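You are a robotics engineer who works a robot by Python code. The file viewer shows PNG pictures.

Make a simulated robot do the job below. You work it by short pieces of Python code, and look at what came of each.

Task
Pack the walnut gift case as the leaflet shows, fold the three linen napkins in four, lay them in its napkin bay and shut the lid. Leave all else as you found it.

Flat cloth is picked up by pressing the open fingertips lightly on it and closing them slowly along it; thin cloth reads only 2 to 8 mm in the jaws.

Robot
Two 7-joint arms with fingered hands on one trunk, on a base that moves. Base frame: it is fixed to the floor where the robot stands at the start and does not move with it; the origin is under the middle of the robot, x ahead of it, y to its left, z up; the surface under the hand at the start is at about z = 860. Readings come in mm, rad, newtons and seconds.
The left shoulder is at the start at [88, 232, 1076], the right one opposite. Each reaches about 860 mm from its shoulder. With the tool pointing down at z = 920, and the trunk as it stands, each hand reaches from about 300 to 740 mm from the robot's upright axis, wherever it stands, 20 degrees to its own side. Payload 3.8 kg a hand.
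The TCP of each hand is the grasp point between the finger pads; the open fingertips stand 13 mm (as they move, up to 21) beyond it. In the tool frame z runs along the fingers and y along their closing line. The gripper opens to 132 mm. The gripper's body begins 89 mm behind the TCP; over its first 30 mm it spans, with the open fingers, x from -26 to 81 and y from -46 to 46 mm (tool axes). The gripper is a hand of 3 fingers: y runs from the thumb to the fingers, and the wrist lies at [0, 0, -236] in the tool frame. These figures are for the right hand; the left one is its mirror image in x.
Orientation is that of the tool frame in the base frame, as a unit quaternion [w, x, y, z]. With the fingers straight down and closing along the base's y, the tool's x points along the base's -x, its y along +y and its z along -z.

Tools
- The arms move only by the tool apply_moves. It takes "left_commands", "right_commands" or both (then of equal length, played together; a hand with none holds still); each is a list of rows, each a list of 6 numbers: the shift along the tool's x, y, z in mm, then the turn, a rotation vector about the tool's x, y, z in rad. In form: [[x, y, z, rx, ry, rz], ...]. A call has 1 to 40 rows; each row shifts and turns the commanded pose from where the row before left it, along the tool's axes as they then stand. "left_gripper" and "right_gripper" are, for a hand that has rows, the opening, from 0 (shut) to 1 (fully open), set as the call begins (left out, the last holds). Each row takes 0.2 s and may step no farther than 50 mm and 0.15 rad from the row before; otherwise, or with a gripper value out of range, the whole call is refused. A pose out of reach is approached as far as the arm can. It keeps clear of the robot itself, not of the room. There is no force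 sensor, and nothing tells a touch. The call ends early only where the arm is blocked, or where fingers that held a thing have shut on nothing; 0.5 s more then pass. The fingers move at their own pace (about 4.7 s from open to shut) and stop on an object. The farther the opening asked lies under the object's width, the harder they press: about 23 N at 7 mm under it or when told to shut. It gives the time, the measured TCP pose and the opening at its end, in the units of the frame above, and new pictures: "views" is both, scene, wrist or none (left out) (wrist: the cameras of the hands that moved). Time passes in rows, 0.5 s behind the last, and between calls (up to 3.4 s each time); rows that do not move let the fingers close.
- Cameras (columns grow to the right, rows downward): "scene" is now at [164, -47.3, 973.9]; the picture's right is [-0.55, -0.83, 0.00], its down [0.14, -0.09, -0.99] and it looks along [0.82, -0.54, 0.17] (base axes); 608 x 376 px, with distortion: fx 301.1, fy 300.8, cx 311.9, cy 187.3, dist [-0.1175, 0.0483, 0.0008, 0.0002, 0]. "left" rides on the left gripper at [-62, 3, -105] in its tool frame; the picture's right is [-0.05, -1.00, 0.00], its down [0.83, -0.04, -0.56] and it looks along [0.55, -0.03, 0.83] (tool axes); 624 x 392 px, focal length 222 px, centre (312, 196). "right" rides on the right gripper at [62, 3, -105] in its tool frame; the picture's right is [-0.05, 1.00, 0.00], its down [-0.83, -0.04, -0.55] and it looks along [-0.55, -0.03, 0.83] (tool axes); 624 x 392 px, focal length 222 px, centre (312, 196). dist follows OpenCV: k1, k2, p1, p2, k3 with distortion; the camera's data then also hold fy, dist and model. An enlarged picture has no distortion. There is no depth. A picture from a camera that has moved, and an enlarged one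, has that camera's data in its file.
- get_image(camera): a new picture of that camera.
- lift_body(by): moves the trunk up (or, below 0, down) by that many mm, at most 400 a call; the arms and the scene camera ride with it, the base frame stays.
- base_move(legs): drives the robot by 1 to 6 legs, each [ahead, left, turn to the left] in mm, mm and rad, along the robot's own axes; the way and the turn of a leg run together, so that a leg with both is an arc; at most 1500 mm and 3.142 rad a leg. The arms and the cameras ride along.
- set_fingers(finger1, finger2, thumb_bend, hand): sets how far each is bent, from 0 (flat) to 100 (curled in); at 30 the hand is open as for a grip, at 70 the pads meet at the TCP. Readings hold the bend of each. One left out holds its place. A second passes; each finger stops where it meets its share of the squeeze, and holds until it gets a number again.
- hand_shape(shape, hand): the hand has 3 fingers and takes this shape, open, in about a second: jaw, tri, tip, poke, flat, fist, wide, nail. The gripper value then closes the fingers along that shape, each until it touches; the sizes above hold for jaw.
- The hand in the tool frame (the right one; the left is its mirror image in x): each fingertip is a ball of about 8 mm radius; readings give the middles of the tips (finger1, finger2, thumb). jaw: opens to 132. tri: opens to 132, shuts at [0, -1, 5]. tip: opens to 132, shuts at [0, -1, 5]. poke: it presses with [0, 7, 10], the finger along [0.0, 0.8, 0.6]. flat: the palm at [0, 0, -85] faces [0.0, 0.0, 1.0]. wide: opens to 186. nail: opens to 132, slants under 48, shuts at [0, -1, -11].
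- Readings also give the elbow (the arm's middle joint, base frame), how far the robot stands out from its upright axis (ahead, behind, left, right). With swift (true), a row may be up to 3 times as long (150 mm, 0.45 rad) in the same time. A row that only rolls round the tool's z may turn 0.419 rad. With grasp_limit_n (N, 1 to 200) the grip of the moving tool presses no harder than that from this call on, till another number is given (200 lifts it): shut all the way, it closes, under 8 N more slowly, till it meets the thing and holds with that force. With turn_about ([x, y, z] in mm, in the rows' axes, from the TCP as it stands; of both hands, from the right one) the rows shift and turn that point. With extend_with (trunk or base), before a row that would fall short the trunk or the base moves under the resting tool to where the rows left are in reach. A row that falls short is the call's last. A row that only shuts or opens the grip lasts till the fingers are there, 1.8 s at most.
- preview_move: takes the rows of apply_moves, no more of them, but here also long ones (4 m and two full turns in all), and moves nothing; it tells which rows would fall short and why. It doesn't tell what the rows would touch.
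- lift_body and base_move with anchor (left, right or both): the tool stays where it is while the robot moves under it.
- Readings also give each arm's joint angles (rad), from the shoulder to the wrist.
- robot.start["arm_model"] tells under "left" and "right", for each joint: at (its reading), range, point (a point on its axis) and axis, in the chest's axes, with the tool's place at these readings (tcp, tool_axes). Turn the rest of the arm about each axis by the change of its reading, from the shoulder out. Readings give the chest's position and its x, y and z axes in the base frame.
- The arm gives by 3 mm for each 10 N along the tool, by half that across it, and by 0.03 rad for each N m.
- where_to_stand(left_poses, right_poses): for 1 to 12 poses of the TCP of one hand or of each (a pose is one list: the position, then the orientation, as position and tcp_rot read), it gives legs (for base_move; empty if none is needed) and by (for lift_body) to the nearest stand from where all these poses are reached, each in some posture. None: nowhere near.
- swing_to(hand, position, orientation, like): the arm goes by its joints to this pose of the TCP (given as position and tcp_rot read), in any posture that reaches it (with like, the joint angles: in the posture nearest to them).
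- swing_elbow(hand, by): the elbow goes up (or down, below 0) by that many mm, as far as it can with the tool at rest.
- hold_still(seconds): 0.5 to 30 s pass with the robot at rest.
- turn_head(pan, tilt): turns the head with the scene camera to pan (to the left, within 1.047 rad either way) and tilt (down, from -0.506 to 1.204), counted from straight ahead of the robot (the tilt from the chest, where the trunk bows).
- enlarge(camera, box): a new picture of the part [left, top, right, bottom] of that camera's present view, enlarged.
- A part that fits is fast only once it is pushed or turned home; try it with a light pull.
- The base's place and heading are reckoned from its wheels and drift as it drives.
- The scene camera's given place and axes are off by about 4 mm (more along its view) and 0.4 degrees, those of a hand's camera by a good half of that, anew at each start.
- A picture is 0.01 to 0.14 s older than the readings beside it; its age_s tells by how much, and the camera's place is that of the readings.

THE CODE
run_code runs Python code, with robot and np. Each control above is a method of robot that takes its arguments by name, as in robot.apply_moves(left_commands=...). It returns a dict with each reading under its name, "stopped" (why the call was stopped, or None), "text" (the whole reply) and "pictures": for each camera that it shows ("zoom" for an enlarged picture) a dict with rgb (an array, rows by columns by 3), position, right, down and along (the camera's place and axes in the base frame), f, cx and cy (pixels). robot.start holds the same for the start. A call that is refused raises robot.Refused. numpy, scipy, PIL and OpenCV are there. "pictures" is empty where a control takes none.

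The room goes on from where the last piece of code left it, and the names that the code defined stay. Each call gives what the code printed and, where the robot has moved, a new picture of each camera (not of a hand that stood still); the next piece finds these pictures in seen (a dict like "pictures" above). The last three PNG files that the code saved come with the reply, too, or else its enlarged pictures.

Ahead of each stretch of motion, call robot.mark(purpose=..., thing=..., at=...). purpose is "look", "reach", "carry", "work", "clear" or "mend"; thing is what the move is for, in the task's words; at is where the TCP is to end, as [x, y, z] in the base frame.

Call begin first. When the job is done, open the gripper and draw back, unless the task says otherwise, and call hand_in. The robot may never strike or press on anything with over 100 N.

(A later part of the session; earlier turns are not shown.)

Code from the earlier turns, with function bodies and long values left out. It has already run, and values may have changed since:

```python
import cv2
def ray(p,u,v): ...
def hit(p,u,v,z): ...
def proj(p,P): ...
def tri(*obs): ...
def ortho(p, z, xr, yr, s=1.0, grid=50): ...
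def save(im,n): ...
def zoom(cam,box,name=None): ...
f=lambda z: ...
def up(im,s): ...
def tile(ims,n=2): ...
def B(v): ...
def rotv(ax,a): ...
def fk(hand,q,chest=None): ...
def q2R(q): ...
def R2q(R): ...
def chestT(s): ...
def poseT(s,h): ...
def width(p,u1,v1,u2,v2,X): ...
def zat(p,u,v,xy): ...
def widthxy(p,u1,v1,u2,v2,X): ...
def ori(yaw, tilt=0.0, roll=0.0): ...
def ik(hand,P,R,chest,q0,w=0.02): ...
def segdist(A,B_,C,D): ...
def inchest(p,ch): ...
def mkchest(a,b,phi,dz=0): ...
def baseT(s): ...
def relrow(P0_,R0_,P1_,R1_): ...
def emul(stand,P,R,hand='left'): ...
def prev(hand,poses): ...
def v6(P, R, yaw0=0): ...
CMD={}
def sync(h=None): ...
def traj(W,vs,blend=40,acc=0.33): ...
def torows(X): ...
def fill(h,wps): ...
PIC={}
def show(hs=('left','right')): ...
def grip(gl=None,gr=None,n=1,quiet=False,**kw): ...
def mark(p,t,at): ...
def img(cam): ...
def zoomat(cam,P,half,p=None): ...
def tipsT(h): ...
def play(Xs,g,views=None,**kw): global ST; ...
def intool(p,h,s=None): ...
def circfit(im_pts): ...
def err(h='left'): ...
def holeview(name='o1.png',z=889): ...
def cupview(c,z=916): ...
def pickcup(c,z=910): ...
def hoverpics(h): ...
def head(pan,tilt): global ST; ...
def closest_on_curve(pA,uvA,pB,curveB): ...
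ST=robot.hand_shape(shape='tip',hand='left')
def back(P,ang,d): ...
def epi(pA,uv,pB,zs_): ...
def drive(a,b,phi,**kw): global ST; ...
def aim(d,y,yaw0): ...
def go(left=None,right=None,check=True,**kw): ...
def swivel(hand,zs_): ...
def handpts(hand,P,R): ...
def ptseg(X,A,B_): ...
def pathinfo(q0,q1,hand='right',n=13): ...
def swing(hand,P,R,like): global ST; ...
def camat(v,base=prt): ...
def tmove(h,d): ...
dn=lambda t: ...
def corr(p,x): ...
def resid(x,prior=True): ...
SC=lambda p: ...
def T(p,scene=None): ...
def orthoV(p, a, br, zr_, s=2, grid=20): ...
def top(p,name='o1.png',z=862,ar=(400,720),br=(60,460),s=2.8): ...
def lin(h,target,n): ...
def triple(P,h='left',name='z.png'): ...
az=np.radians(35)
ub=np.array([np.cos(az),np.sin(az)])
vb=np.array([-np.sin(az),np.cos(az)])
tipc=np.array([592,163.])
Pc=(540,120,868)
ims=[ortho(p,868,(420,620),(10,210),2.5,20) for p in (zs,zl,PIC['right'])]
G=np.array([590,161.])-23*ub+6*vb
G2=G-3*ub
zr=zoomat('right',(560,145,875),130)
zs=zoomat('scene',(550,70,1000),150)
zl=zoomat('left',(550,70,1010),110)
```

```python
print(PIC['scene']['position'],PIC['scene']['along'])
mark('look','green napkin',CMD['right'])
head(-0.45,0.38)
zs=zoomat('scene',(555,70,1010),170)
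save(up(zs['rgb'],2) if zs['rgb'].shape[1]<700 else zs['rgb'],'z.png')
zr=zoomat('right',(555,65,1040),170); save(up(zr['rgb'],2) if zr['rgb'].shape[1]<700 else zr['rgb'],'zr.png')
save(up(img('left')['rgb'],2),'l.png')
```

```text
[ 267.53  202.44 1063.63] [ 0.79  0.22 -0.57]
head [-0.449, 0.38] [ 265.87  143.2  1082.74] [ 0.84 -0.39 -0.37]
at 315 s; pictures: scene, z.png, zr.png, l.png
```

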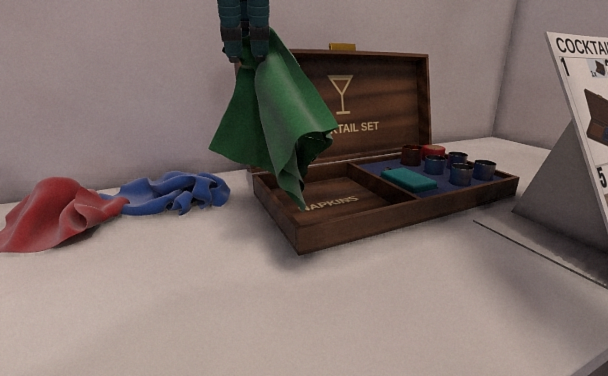

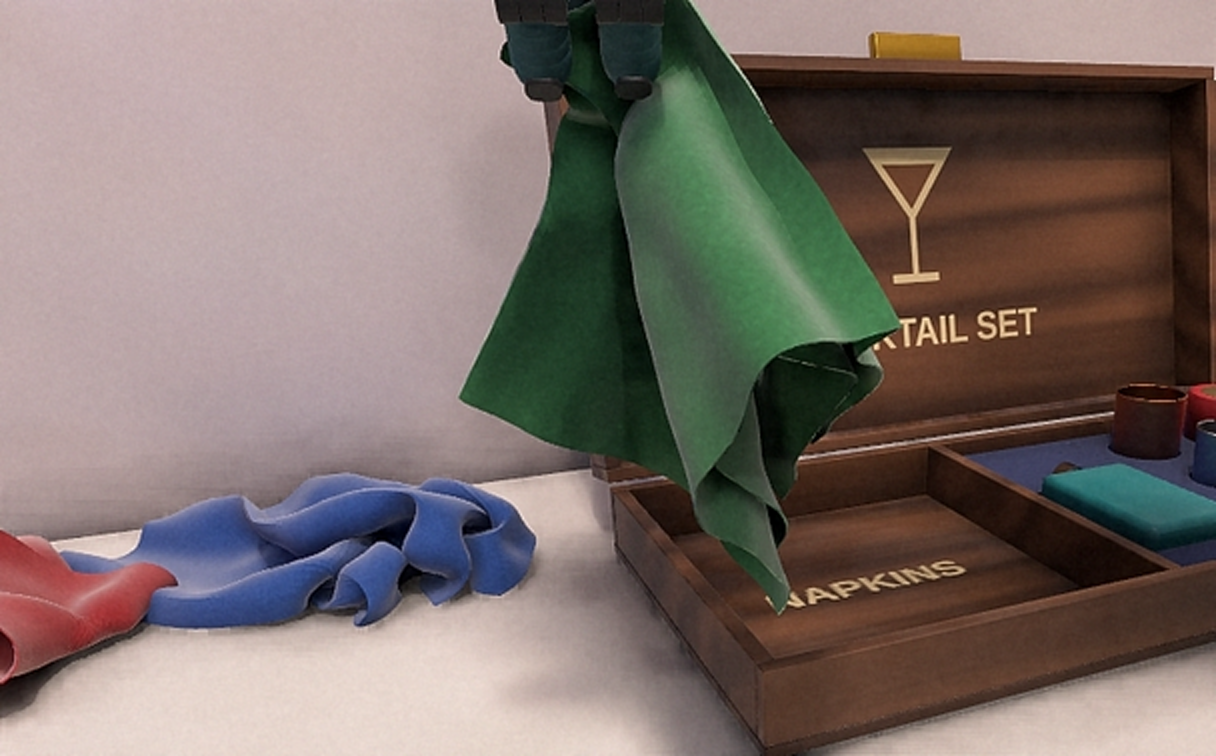

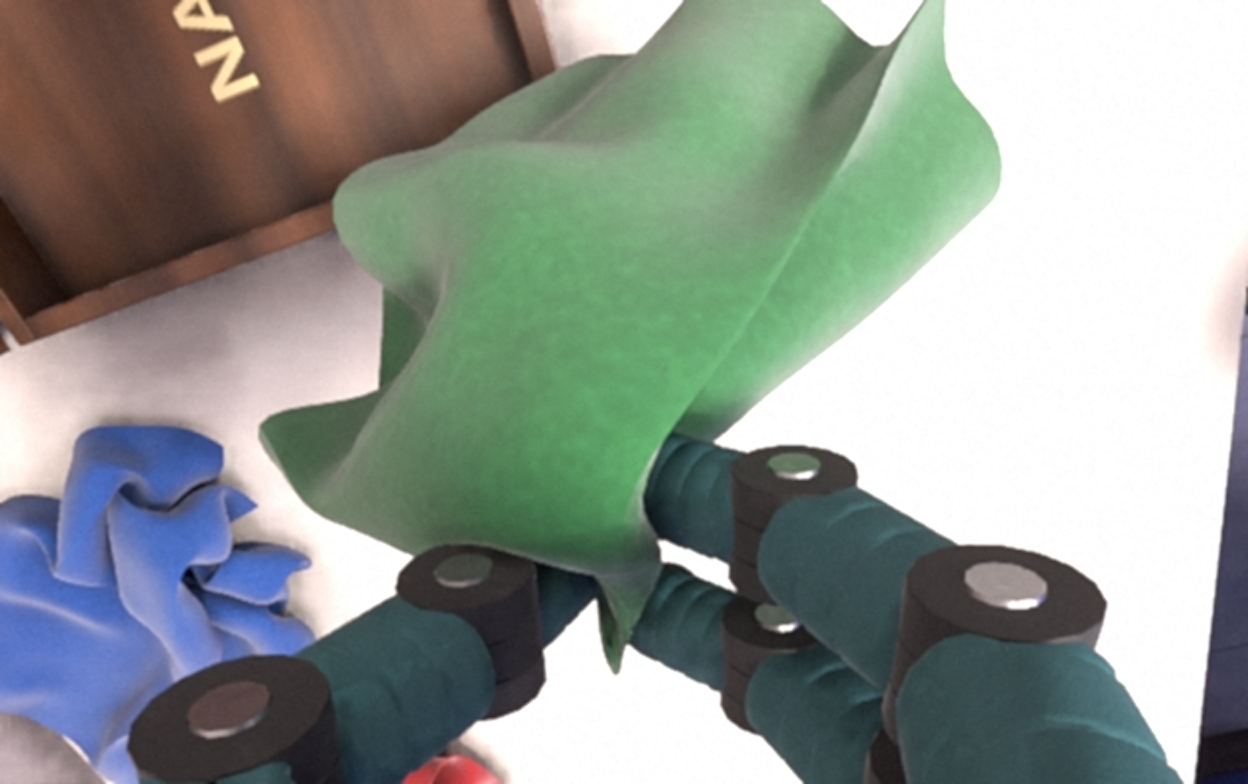

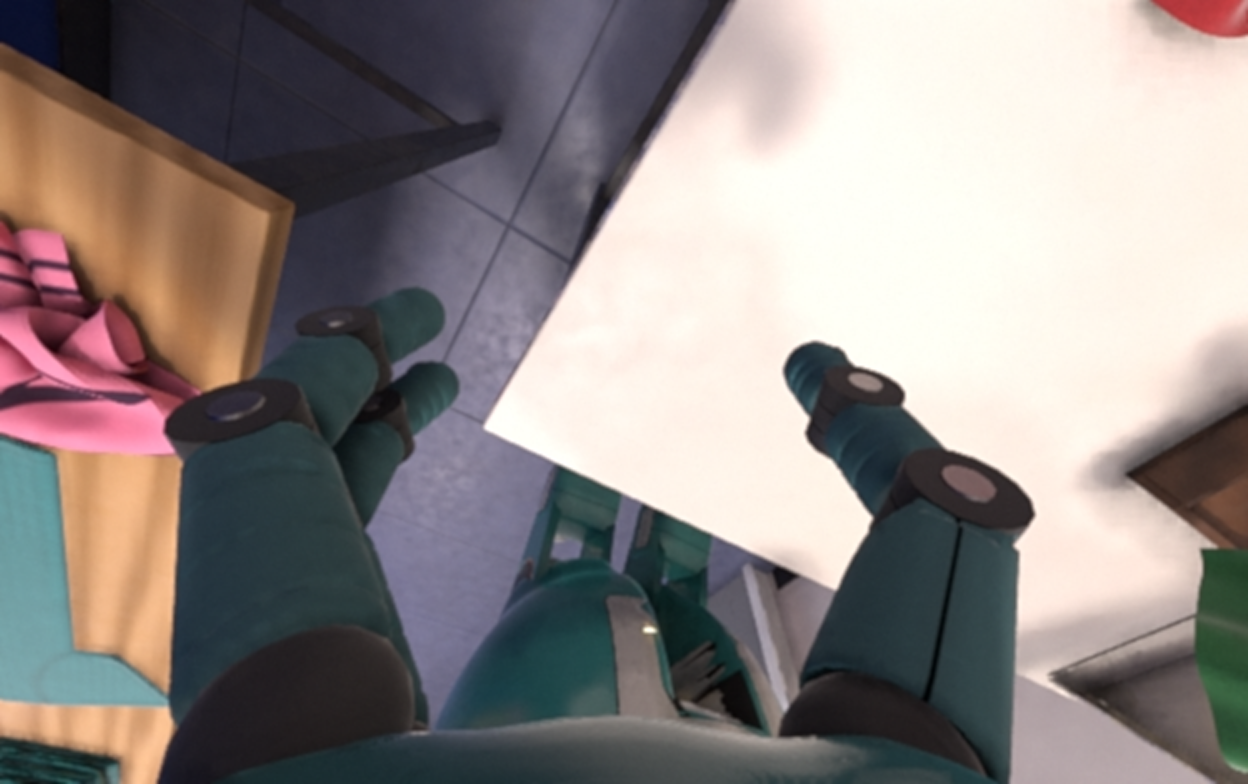

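```python
print(zs['rgb'].shape,zr['rgb'].shape)
pr=img('right')
S=tri((zs,900/2,330/2),(pr,403,24)); F=tri((zs,460/2,400/2),(zr,262/2,432/2))
print('S',S,'F',F)
P,R=poseT(ST,'right')
for n,X in(('S',S[0]),('F',F[0])): print(n,R.T@(X-P),np.linalg.norm(X-P))
# free corner along the ray
o,d=ray(zs,782/2,612/2)
for t in range(280,380,15):
    X=o+d*t; print(t,X,R.T@(X-P),round(np.linalg.norm(X-P)),proj(zr,X)*2)
pl=img('left')
print(hit(pl,601,274,S[0][2]),proj(pl,F[0]))
```

```text
(378, 608, 3) (392, 624, 3)
S (array([ 483.98,   17.3 , 1035.06]), [0.5, 0.5]) F (array([673.89,  86.05, 975.72]), [21.5, 21.5])
S [71.23 59.61 68.49] 115.40334901547865
F [ -44.31 -106.13  127.6 ] 171.78256015388695
280 [496.53  45.96 957.3 ] [ 40.64  54.6  146.37] 161 [804.57 156.94]
295 [508.89  40.75 950.57] [ 42.48  41.28 153.02] 164 [751.69 149.98]
310 [521.25  35.54 943.85] [ 44.32  27.96 159.68] 168 [701.07 143.32]
325 [533.6   30.33 937.13] [ 46.17  14.64 166.33] 173 [652.56 136.93]
340 [545.96  25.12 930.41] [ 48.01   1.33 172.98] 180 [606.03 130.81]
355 [558.32  19.91 923.69] [ 49.85 -11.99 179.64] 187 [561.36 124.93]
370 [570.67  14.7  916.97] [ 51.69 -25.31 186.29] 195 [518.45 119.28]
[ 552.99  283.28 1035.06] [789.77 221.22]
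at 315 s; pictures: none, as the robot has not moved
```

```python
F=tri((zs,460/2,400/2),(pl,601,274)); print(F,R.T@(F[0]-P),np.linalg.norm(F[0]-P),proj(zr,F[0])*2)
o,d=ray(zs,460/2,400/2)
for t in range(260,420,20):
    X=o+d*t; print(t,X,R.T@(X-P),round(np.linalg.norm(X-P)),proj(zr,X)*2,proj(pl,X))
o,d=ray(zr,262/2,432/2)
for t in range(140,280,20):
    X=o+d*t; print('r',t,X,R.T@(X-P),round(np.linalg.norm(X-P)),proj(zs,X)*2,proj(pl,X))
o,d=ray(zr,338/2,195/2)
for t in range(140,280,20):
    X=o+d*t; print('r2',t,X,R.T@(X-P),round(np.linalg.norm(X-P)),proj(zs,X)*2,proj(pl,X))
o,d=ray(zr,998/2,160/2)
for t in range(140,280,20):
    X=o+d*t; print('r3',t,X,R.T@(X-P),round(np.linalg.norm(X-P)),proj(zs,X)*2,proj(pl,X))
```

```text
(array([556.91, 124.66, 991.6 ]), [21.1, 21.1]) [-51.22  16.93 112.3 ] 124.5865331654056 [675.29 525.83]
260 [ 517.5   120.6  1021.33] [-37.17  54.07  82.68] 106 [826.97 524.21] [619.03 340.2 ]
280 [ 536.85  118.86 1016.6 ] [-40.51  34.91  87.33] 102 [749.18 530.6 ] [638.18 327.2 ]
300 [ 556.21  117.13 1011.88] [-43.85  15.75  91.99] 103 [675.79 536.64] [658.16 313.64]
320 [ 575.56  115.39 1007.16] [-47.19  -3.42  96.64] 108 [606.42 542.34] [679.03 299.46]
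340 [ 594.92  113.65 1002.43] [-50.53 -22.58 101.29] 115 [540.76 547.74] [700.85 284.64]
360 [614.28 111.91 997.71] [-53.87 -41.74 105.95] 126 [478.51 552.85] [723.7  269.14]
380 [633.63 110.17 992.98] [-57.21 -60.9  110.6 ] 139 [419.42 557.71] [747.63 252.88]
400 [652.99 108.43 988.26] [-60.55 -80.07 115.25] 153 [363.25 562.33] [772.74 235.84]
r 140 [ 606.58   38.09 1087.21] [ 19.02 -53.12  16.07] 59 [662.39 110.12] [951.52 429.62]
r 160 [ 615.9    42.13 1069.98] [ 12.76 -61.14  33.28] 71 [645.77 165.96] [917.19 390.33]
r 180 [ 625.22   46.18 1052.76] [  6.5  -69.16  50.5 ] 86 [630.36 217.77] [886.6  355.32]
r 200 [ 634.53   50.23 1035.53] [  0.24 -77.19  67.72] 103 [616.03 265.95] [859.17 323.93]
r 220 [ 643.85   54.28 1018.3 ] [ -6.02 -85.21  84.94] 120 [602.66 310.89] [834.44 295.62]
r 240 [ 653.17   58.33 1001.08] [-12.27 -93.23 102.16] 139 [590.16 352.89] [812.02 269.97]
r 260 [662.49  62.38 983.85] [ -18.53 -101.25  119.38] 158 [578.46 392.23] [791.61 246.6 ]
r2 140 [ 583.46   12.67 1074.32] [ 49.63 -37.47  28.89] 69 [763.13 152.65] [855.7  416.88]
r2 160 [ 589.48   13.09 1055.25] [ 47.75 -43.26  47.95] 80 [756.47 213.74] [821.42 383.78]
r2 180 [ 595.49   13.5  1036.18] [ 45.86 -49.05  67.  ] 95 [750.28 270.56] [791.59 354.98]
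r2 200 [ 601.51   13.92 1017.11] [ 43.98 -54.83  86.05] 111 [744.51 323.56] [765.41 329.7 ]
r2 220 [607.53  14.34 998.04] [ 42.1  -60.62 105.1 ] 128 [739.12 373.11] [742.24 307.34]
r2 240 [613.54  14.76 978.97] [ 40.21 -66.4  124.15] 146 [734.06 419.53] [721.6  287.41]
r2 260 [619.56  15.17 959.9 ] [ 38.33 -72.19 143.21] 165 [729.31 463.11] [703.08 269.53]
r3 140 [ 492.91   37.   1079.3 ] [49.69 56.31 24.33] 79 [814.18 139.77] [698.53 443.5 ]
r3 160 [ 485.99   40.89 1060.95] [47.81 63.92 42.73] 91 [812.08 225.2 ] [661.26 417.03]
r3 180 [ 479.08   44.79 1042.59] [45.94 71.53 61.13] 105 [809.98 310.97] [629.41 394.42]
r3 200 [ 472.16   48.68 1024.23] [44.06 79.14 79.53] 121 [807.86 397.1 ] [601.87 374.86]
r3 220 [ 465.24   52.57 1005.88] [42.18 86.75 97.93] 137 [805.74 483.57] [577.83 357.79]
r3 240 [458.32  56.47 987.52] [ 40.31  94.36 116.33] 155 [803.61 570.41] [556.65 342.75]
r3 260 [451.4   60.36 969.16] [ 38.43 101.97 134.73] 173 [801.47 657.59] [537.86 329.4 ]
at 315 s; pictures: none, as the robot has not moved
```

```python
mark('carry','green napkin',(715,-24,893))
go(right=[(600,-30,1105,40,0,0),(628,-135,1095,3,0,0),(630,-146,1062,0,0,0)],v=[26,26,14],blend=30,views='both')
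zs=zoomat('scene',(610,-120,950),130)
save(up(zs['rgb'],2),'z.png')
zr=zoomat('right',(600,-140,930),200); save(up(zr['rgb'],2),'zr.png')
```

```text
right at [ 630.3 -145.8 1058.5   -0.     0.1   -0.6] err [ 0.3  0.2 -3.5 -0.   0.1 -0.6] w 0.0 q [ 2.01  1.15 -1.9   1.25  2.07 -1.43 -1.17] elbow [ 347. -239. 1323.] tips [[11.9, 6.8, 6.1], [-12.1, 7.0, 7.3], [0.0, -10.2, 5.1]]
t 318.7 stopped None chest [  64.  178. 1180.]
at 319 s; pictures: scene, right, z.png, zr.png
```

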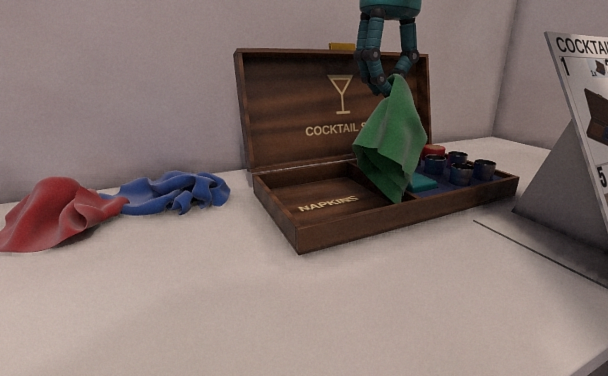

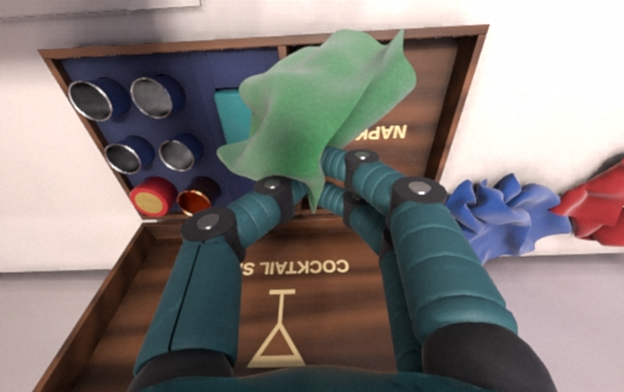

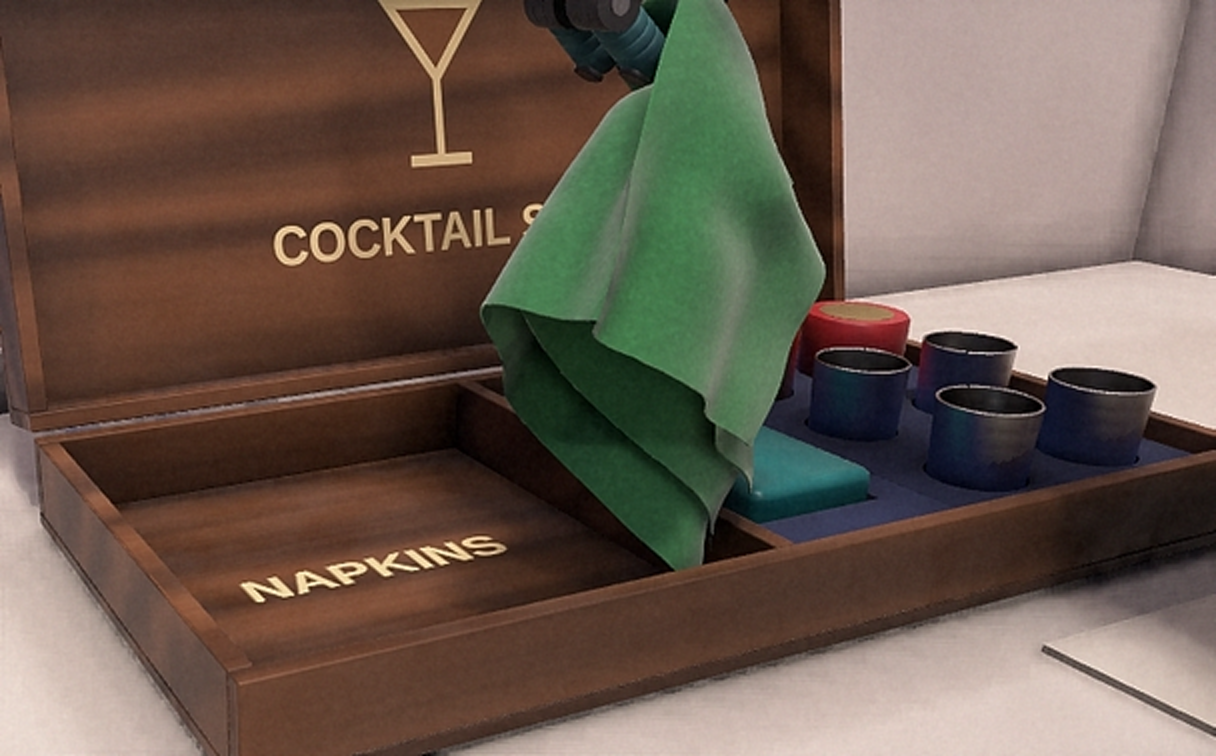

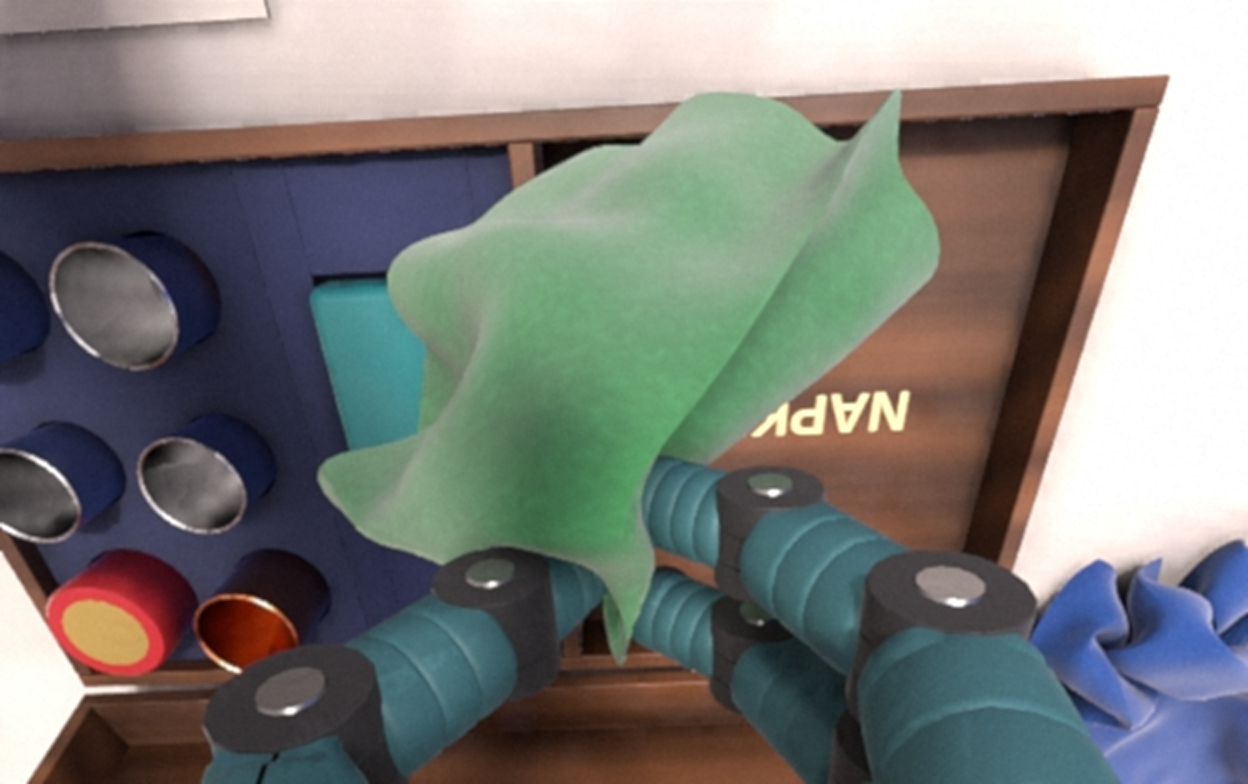

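```python
go(right=[(636,-136,1038,2,0,0),(660,-95,1005,10,-3,0),(686,-60,962,20,-6,0),(705,-37,918,30,-9,0),(716,-24,895,35,-10,0)],v=[14,16,16,14,10],blend=20,views='both')
zs=zoomat('scene',(660,-75,890),90)
save(up(zs['rgb'],2),'z.png')
save(up(PIC['right']['rgb'],2),'zr.png')
```

```text
right at [716.  -21.7 892.8  35.1 -10.   -0. ] err [ 0.   2.3 -2.2  0.1 -0.  -0. ] w 0.0 q [ 1.69  0.76 -1.78  0.97  1.98 -1.06 -1.7 ] elbow [ 419. -155. 1214.] tips [[11.9, 6.8, 6.1], [-12.1, 7.0, 7.3], [0.0, -10.2, 5.1]]
t 322.8 stopped None chest [  64.  178. 1180.]
at 323 s; pictures: scene, right, z.png, zr.png
```

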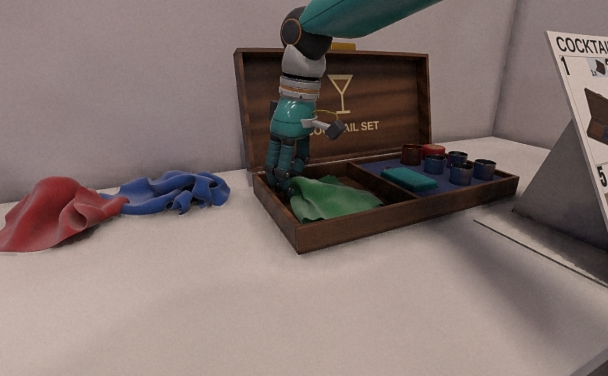

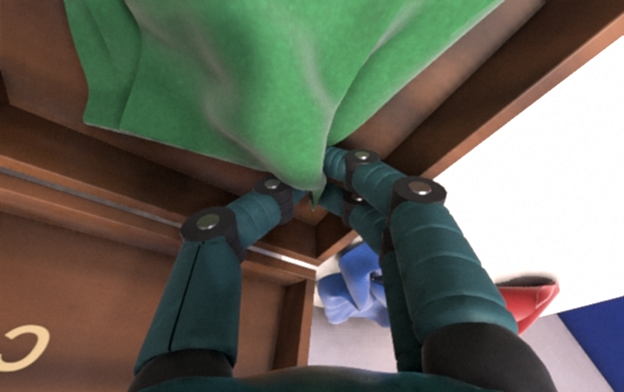

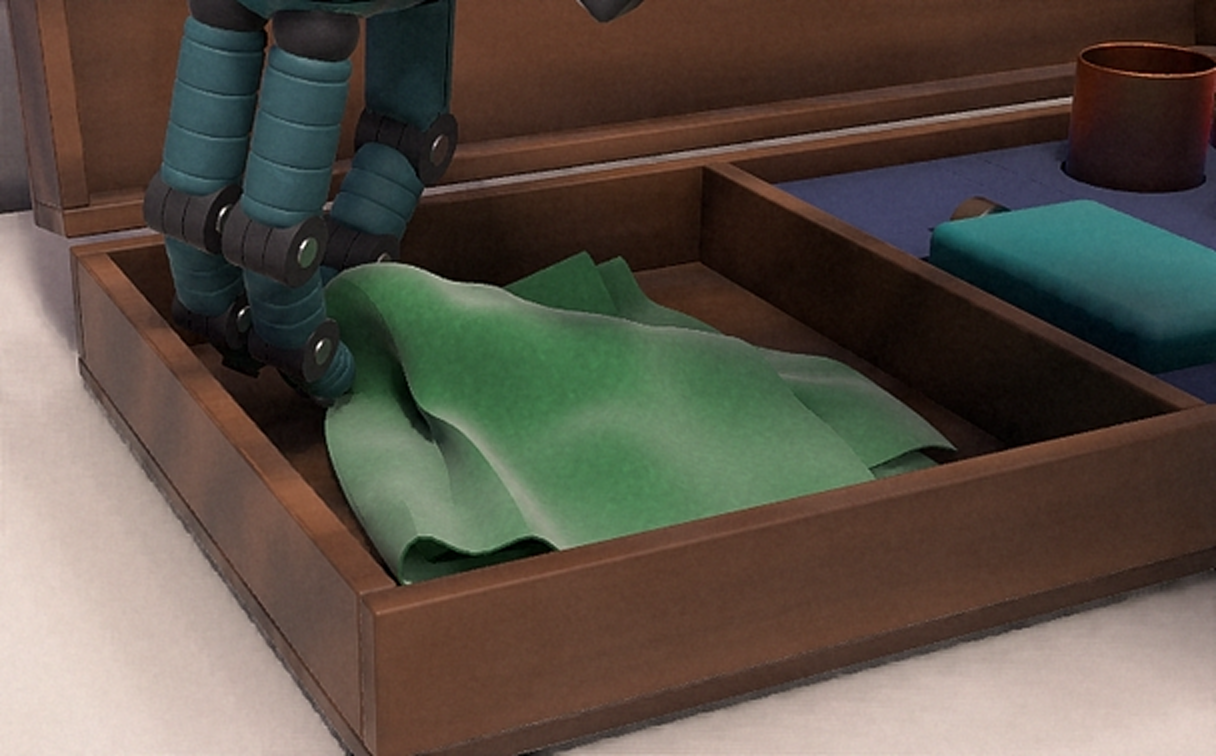

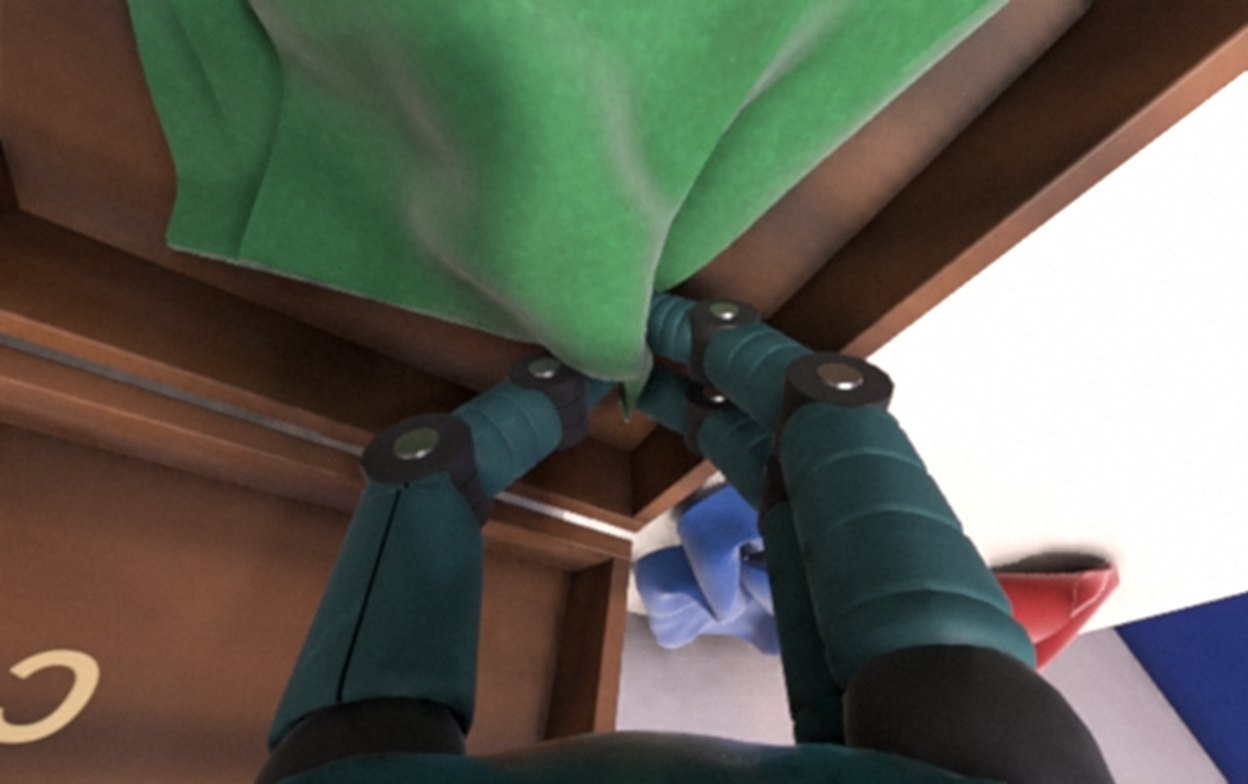

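```python
mark('clear','green napkin',(690,-60,1010))
tgt=tmove('right',(0,-23,-3))
play({'right':lin('right',tgt,9)},{'right':48}); show(['right'])
go(right=[tmove('right',(-3,0,-40)),(700,-55,1000,20,-8,0)],v=[14,24],views='both')
zs=zoomat('scene',(660,-75,890),90)
save(up(zs['rgb'],2),'z.png')
zr=zoomat('right',(660,-75,875),170)
save(ortho(zr,875,(540,790),(-190,40),3.5,20),'o.png')
```

```text
right at [728.7 -41.5 894.7  35.1 -10.1  -0.5] err [-0.1  1.7 -3.3  0.1 -0.1 -0.5] w 48.8 q [ 1.68  0.74 -1.78  0.85  2.04 -1.09 -1.81] elbow [ 421. -150. 1207.] tips [[12.0, 31.5, 4.6], [-12.5, 33.2, 5.2], [-0.2, -33.6, 4.2]]
t 324.9 stopped None chest [  64.  177. 1180.]
right at [700.3 -53.8 997.3  20.3  -8.   -0.4] err [ 0.3  1.2 -2.7  0.3 -0.  -0.4] w 48.8 q [ 1.89  0.9  -1.83  1.09  2.03 -1.22 -1.44] elbow [ 398. -180. 1282.] tips [[12.0, 31.5, 4.6], [-12.5, 33.2, 5.2], [-0.2, -33.6, 4.2]]
t 326.6 stopped None chest [  64.  178. 1180.]
at 327 s; pictures: scene, right, z.png, o.png
```

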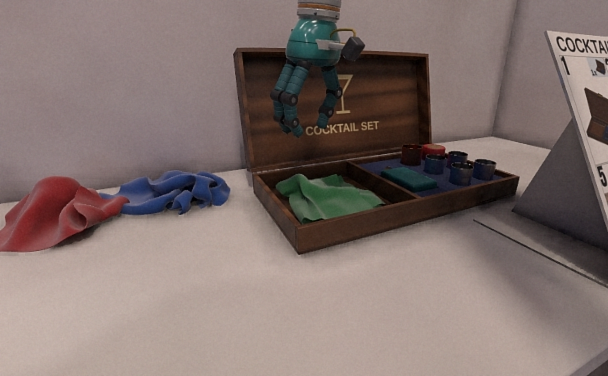

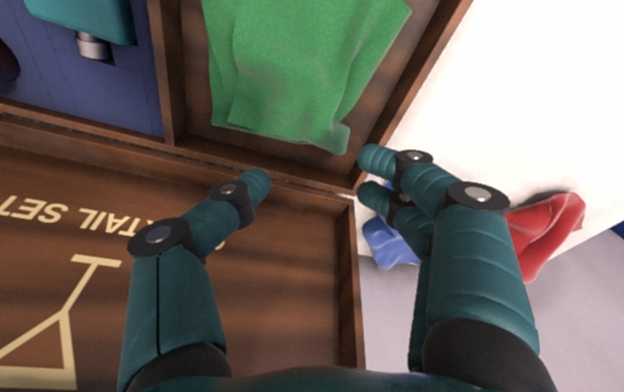

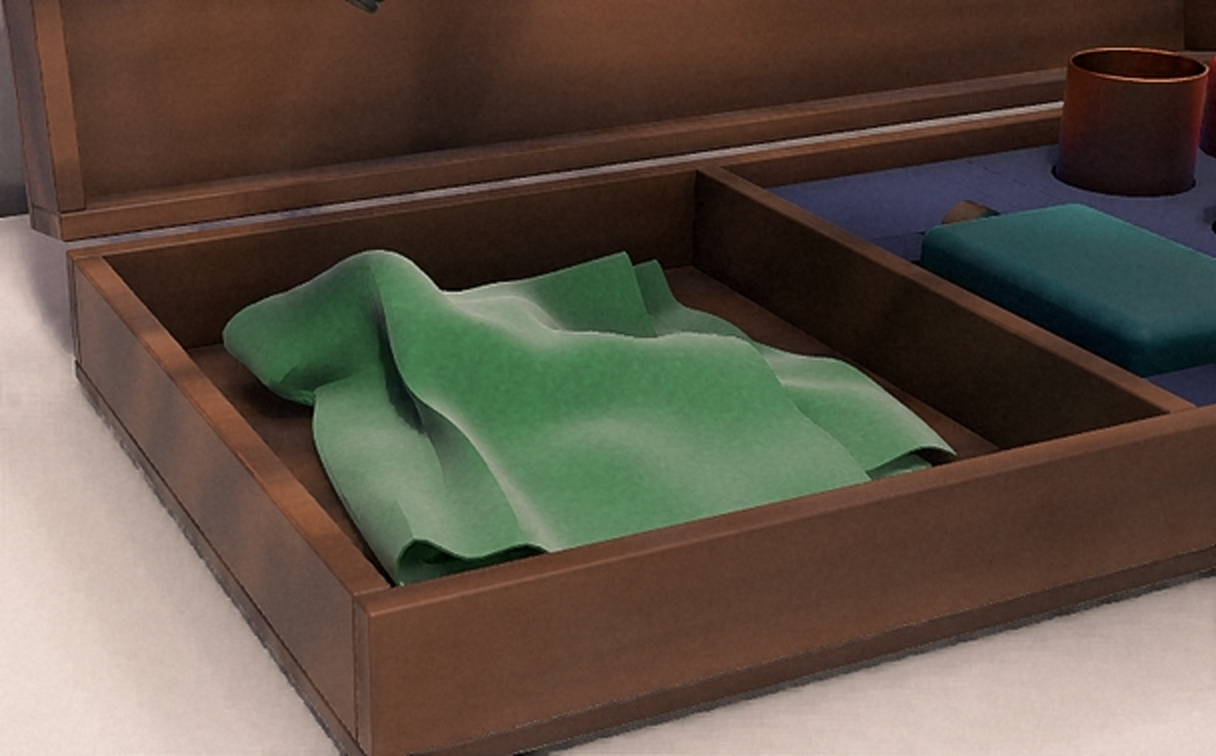

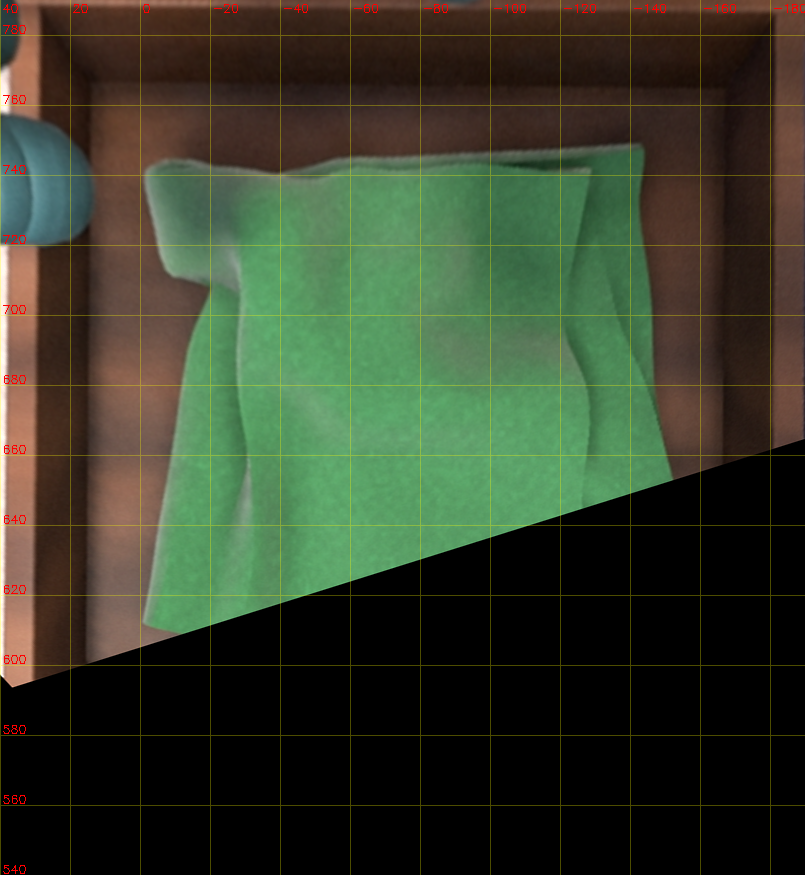

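```python
mark('work','green napkin',(672,-65,883))
go(right=[(676,-55,945,3,0,0),(672,-55,918,0,0,0)],v=[22,14],gr=54,views='both')
zr=zoomat('right',(660,-75,875),260)
save(ortho(zr,875,(540,790),(-190,40),3.5,20),'o.png')
```

```text
right at [671.6 -53.4 914.7   0.2   0.   -0.2] err [-0.4  1.6 -3.3  0.2  0.  -0.2] w 54.0 q [ 1.78  0.81 -1.9   1.06  2.05 -1.2  -1.08] elbow [ 412. -165. 1246.] tips [[11.6, 34.3, 5.0], [-12.1, 34.3, 4.9], [-0.4, -36.3, 3.6]]
t 328.6 stopped None chest [  63.  177. 1181.]
at 329 s; pictures: scene, right, o.png
```

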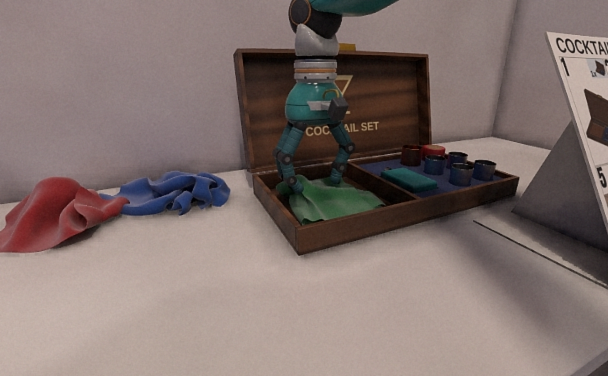

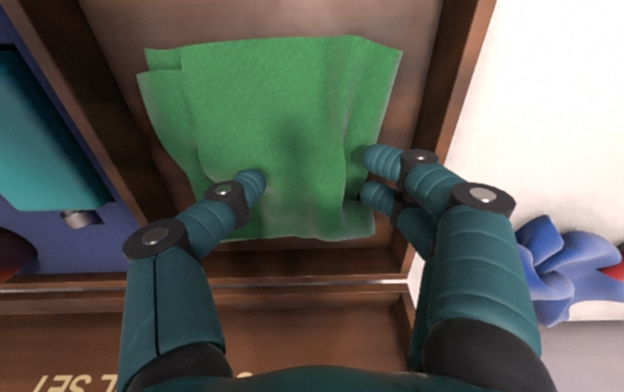

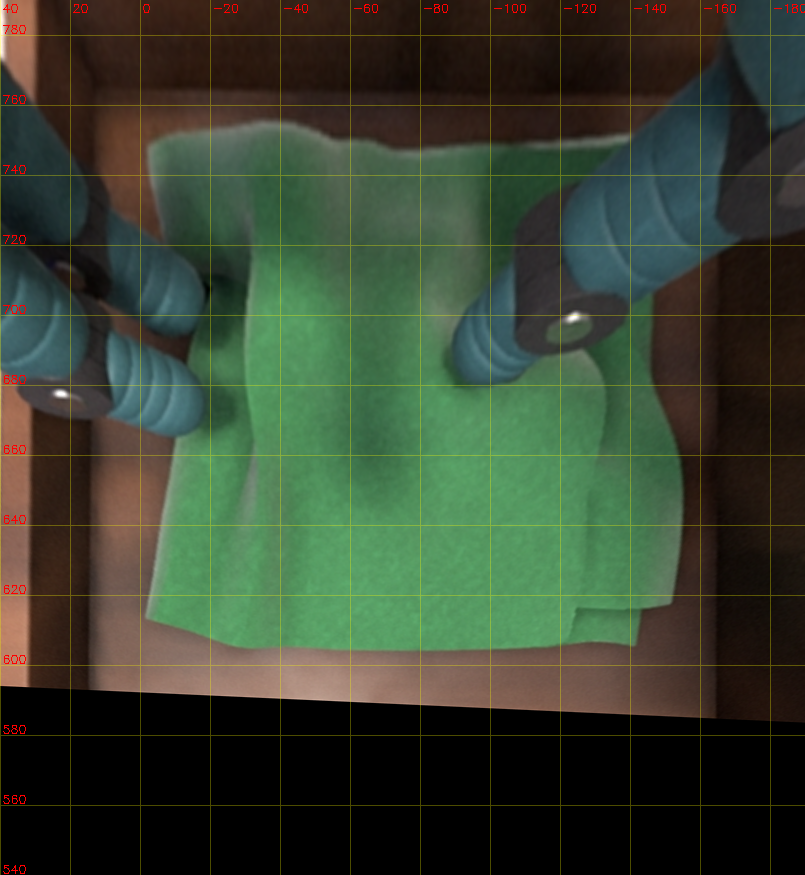

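```python
go(right=[(672,-57,884,0,0,-0.5)],v=12)
play({'right':lin('right',(672,-70,884,0,0,-0.5),5)},{'right':80},views='both'); show(['right'])
zs=zoomat('scene',(660,-75,890),90)
save(up(zs['rgb'],2),'z.png')
save(up(PIC['right']['rgb'],2),'zr.png')
```

```text
right at [672.6 -54.9 884.3   0.2  -0.2  -0.7] err [ 0.6  2.1  0.3  0.2 -0.2 -0.2] w 54.0 q [ 1.74  0.79 -1.92  1.04  2.05 -1.14 -1.1 ] elbow [ 414. -163. 1229.] tips [[11.6, 34.3, 5.0], [-12.1, 34.3, 4.9], [-0.4, -36.3, 3.6]]
t 329.8 stopped None chest [  63.  177. 1180.]
right at [673.  -67.  882.7   0.3  -0.1  -0.8] err [ 1.   3.  -1.3  0.3 -0.1 -0.3] w 46.6 q [ 1.73  0.81 -1.91  1.04  2.05 -1.14 -1.12] elbow [ 413. -170. 1228.] tips [[12.1, 34.4, 3.9], [-12.0, 31.6, 4.1], [0.0, -25.8, 2.2]]
t 331.3 stopped None chest [  64.  178. 1180.]
at 332 s; pictures: scene, right, z.png, zr.png
```

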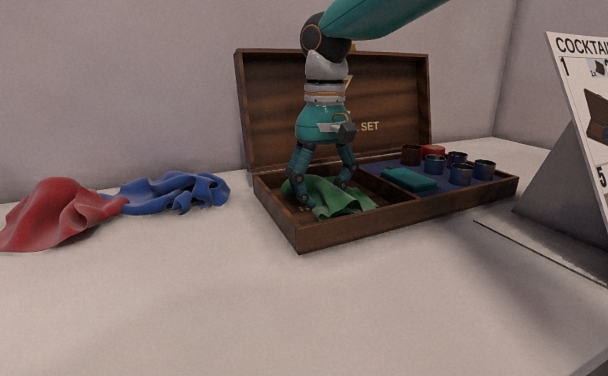

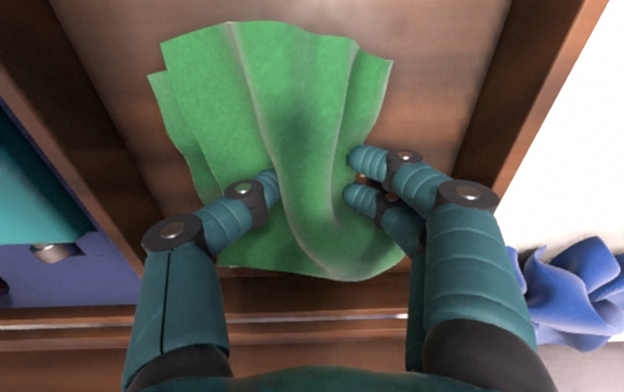

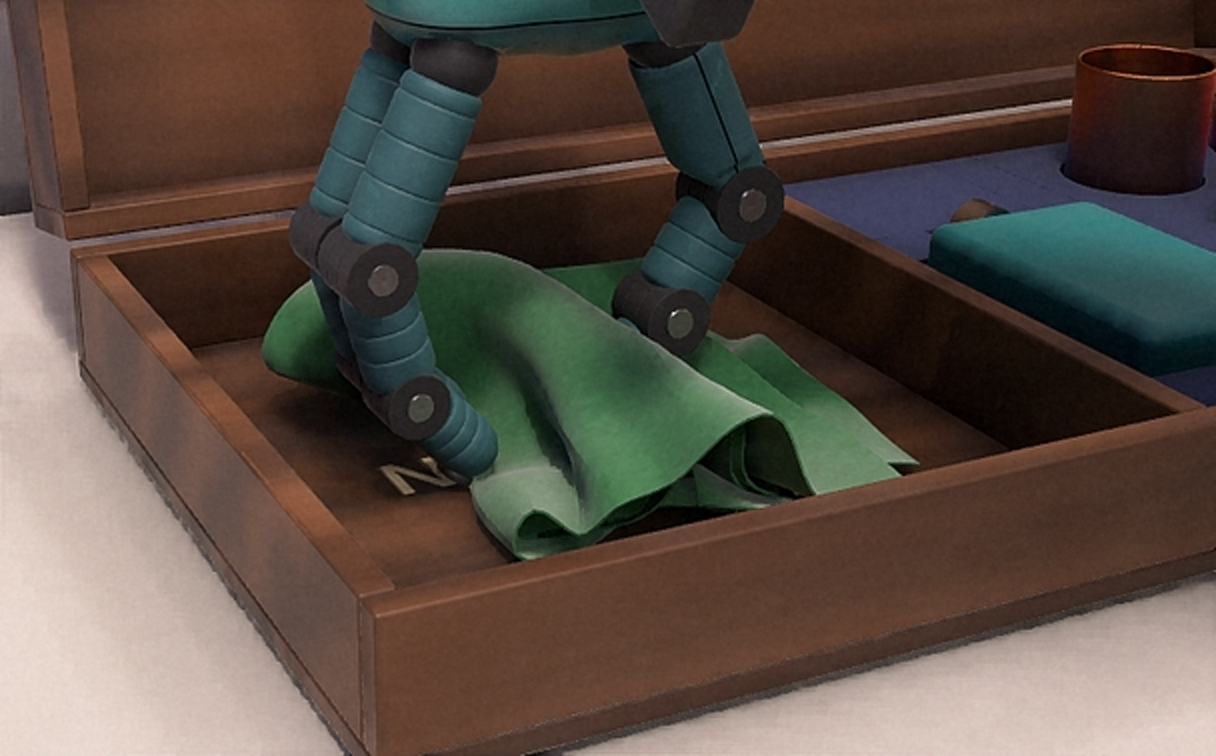

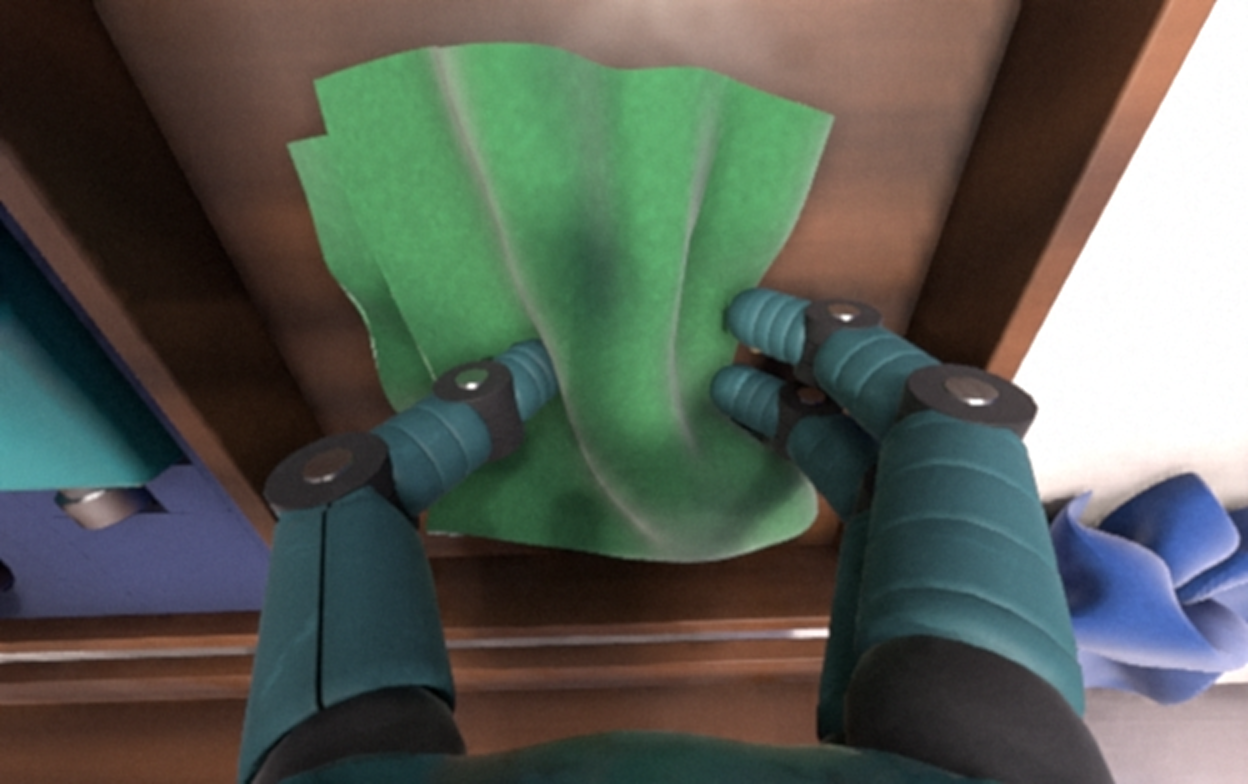

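```python
print(ST['text'])
r=robot.get_image(camera='right'); print(r['text'])
save(up(r['pictures']['right']['rgb'],2),'zr.png')
```

```text
t: 331.3
left_position: [639.1, 240.5, 1019.9]
left_tcp_rot: [0.001, -0.067, 0.998, 0.001]
left_width: 95.1
left_shape: tip
left_bend: [41.0, 41.0, 41.0]
left_fingertips: [[-11.8, 56.1, 5.0], [12.2, 56.4, 5.1], [-0.3, -56.9, 3.6]]
left_joint angles: [1.817, 1.4, -1.573, 1.92, -1.302, 1.419, -0.204]
left_elbow: [514.1, 508.0, 1294.0]
right_position: [597.0, -317.8, 882.7]
right_tcp_rot: [0.002, 0.191, 0.982, 0.007]
right_width: 46.6
right_shape: jaw
right_bend: [54.0, 57.0, 57.0]
right_fingertips: [[12.1, 34.4, 3.9], [-12.0, 31.6, 4.1], [0.0, -25.8, 2.2]]
right_joint angles: [1.728, 0.812, -1.913, 1.038, 2.049, -1.145, -1.121]
right_elbow: [317.0, -314.1, 1227.9]
right joints allow a turn about the tool's z of: [4.363, -1.92]
trunk travel left (down, up): [-477.0, 5.0]
robot x, y, heading: [140.5, 134.3, -0.377]
stands out: [640.0, 280.0, 560.0, 430.0]
chest position: [126.3, 140.2, 1180.3]
chest axes: [[0.921, -0.3621, -0.1437], [0.3658, 0.9307, -0.0003], [0.1338, -0.0523, 0.9896]]
head pan, tilt: [-0.449, 0.38]
taken
at 332 s; pictures: zr.png
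```

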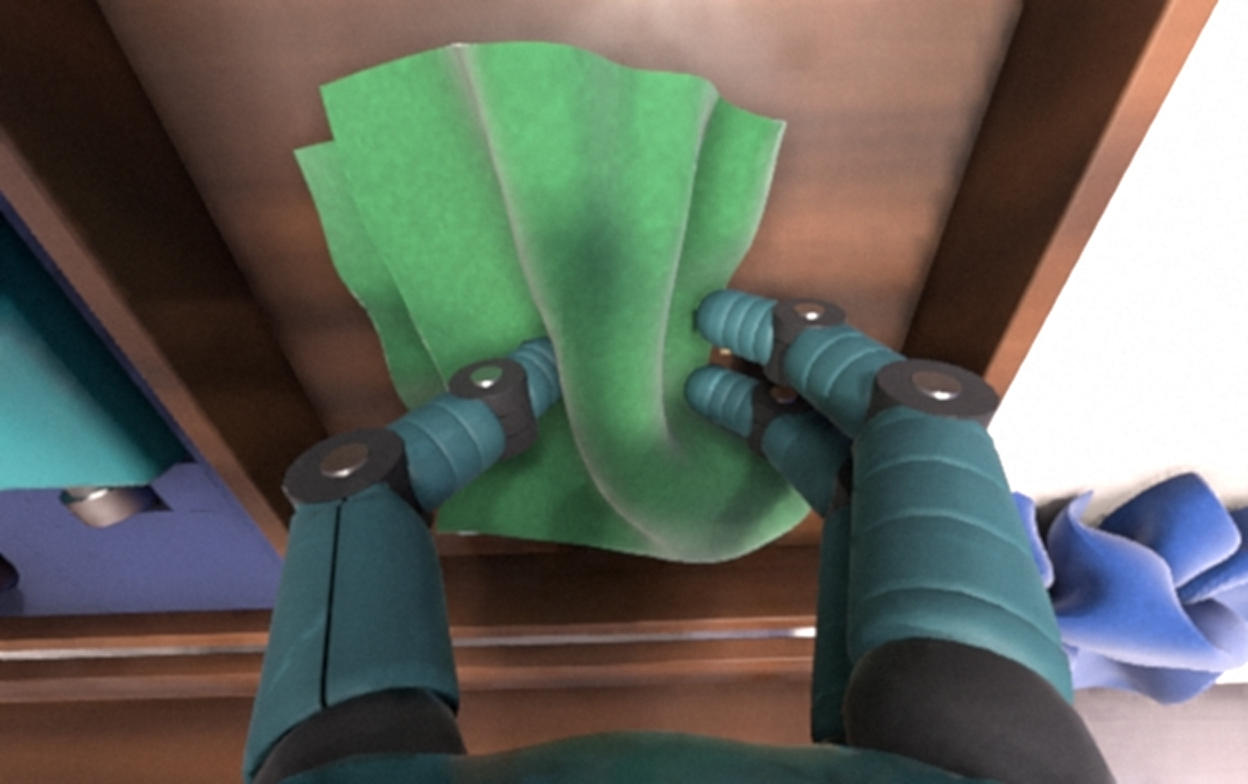

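```python
r=robot.preview_move(right_commands=[[0,0,0,0,0,0]]); print(r['text'])
zs=zoomat('scene',(660,-75,890),70)
save(up(zs['rgb'],2),'z.png')
```

```text
every row is in reach
right fingertips at the last pose, as now bent (base frame): [[595.0, -289.0, 876.0], [616.0, -301.0, 876.0], [587.0, -341.0, 877.0]]
at 332 s; pictures: scene, z.png
```

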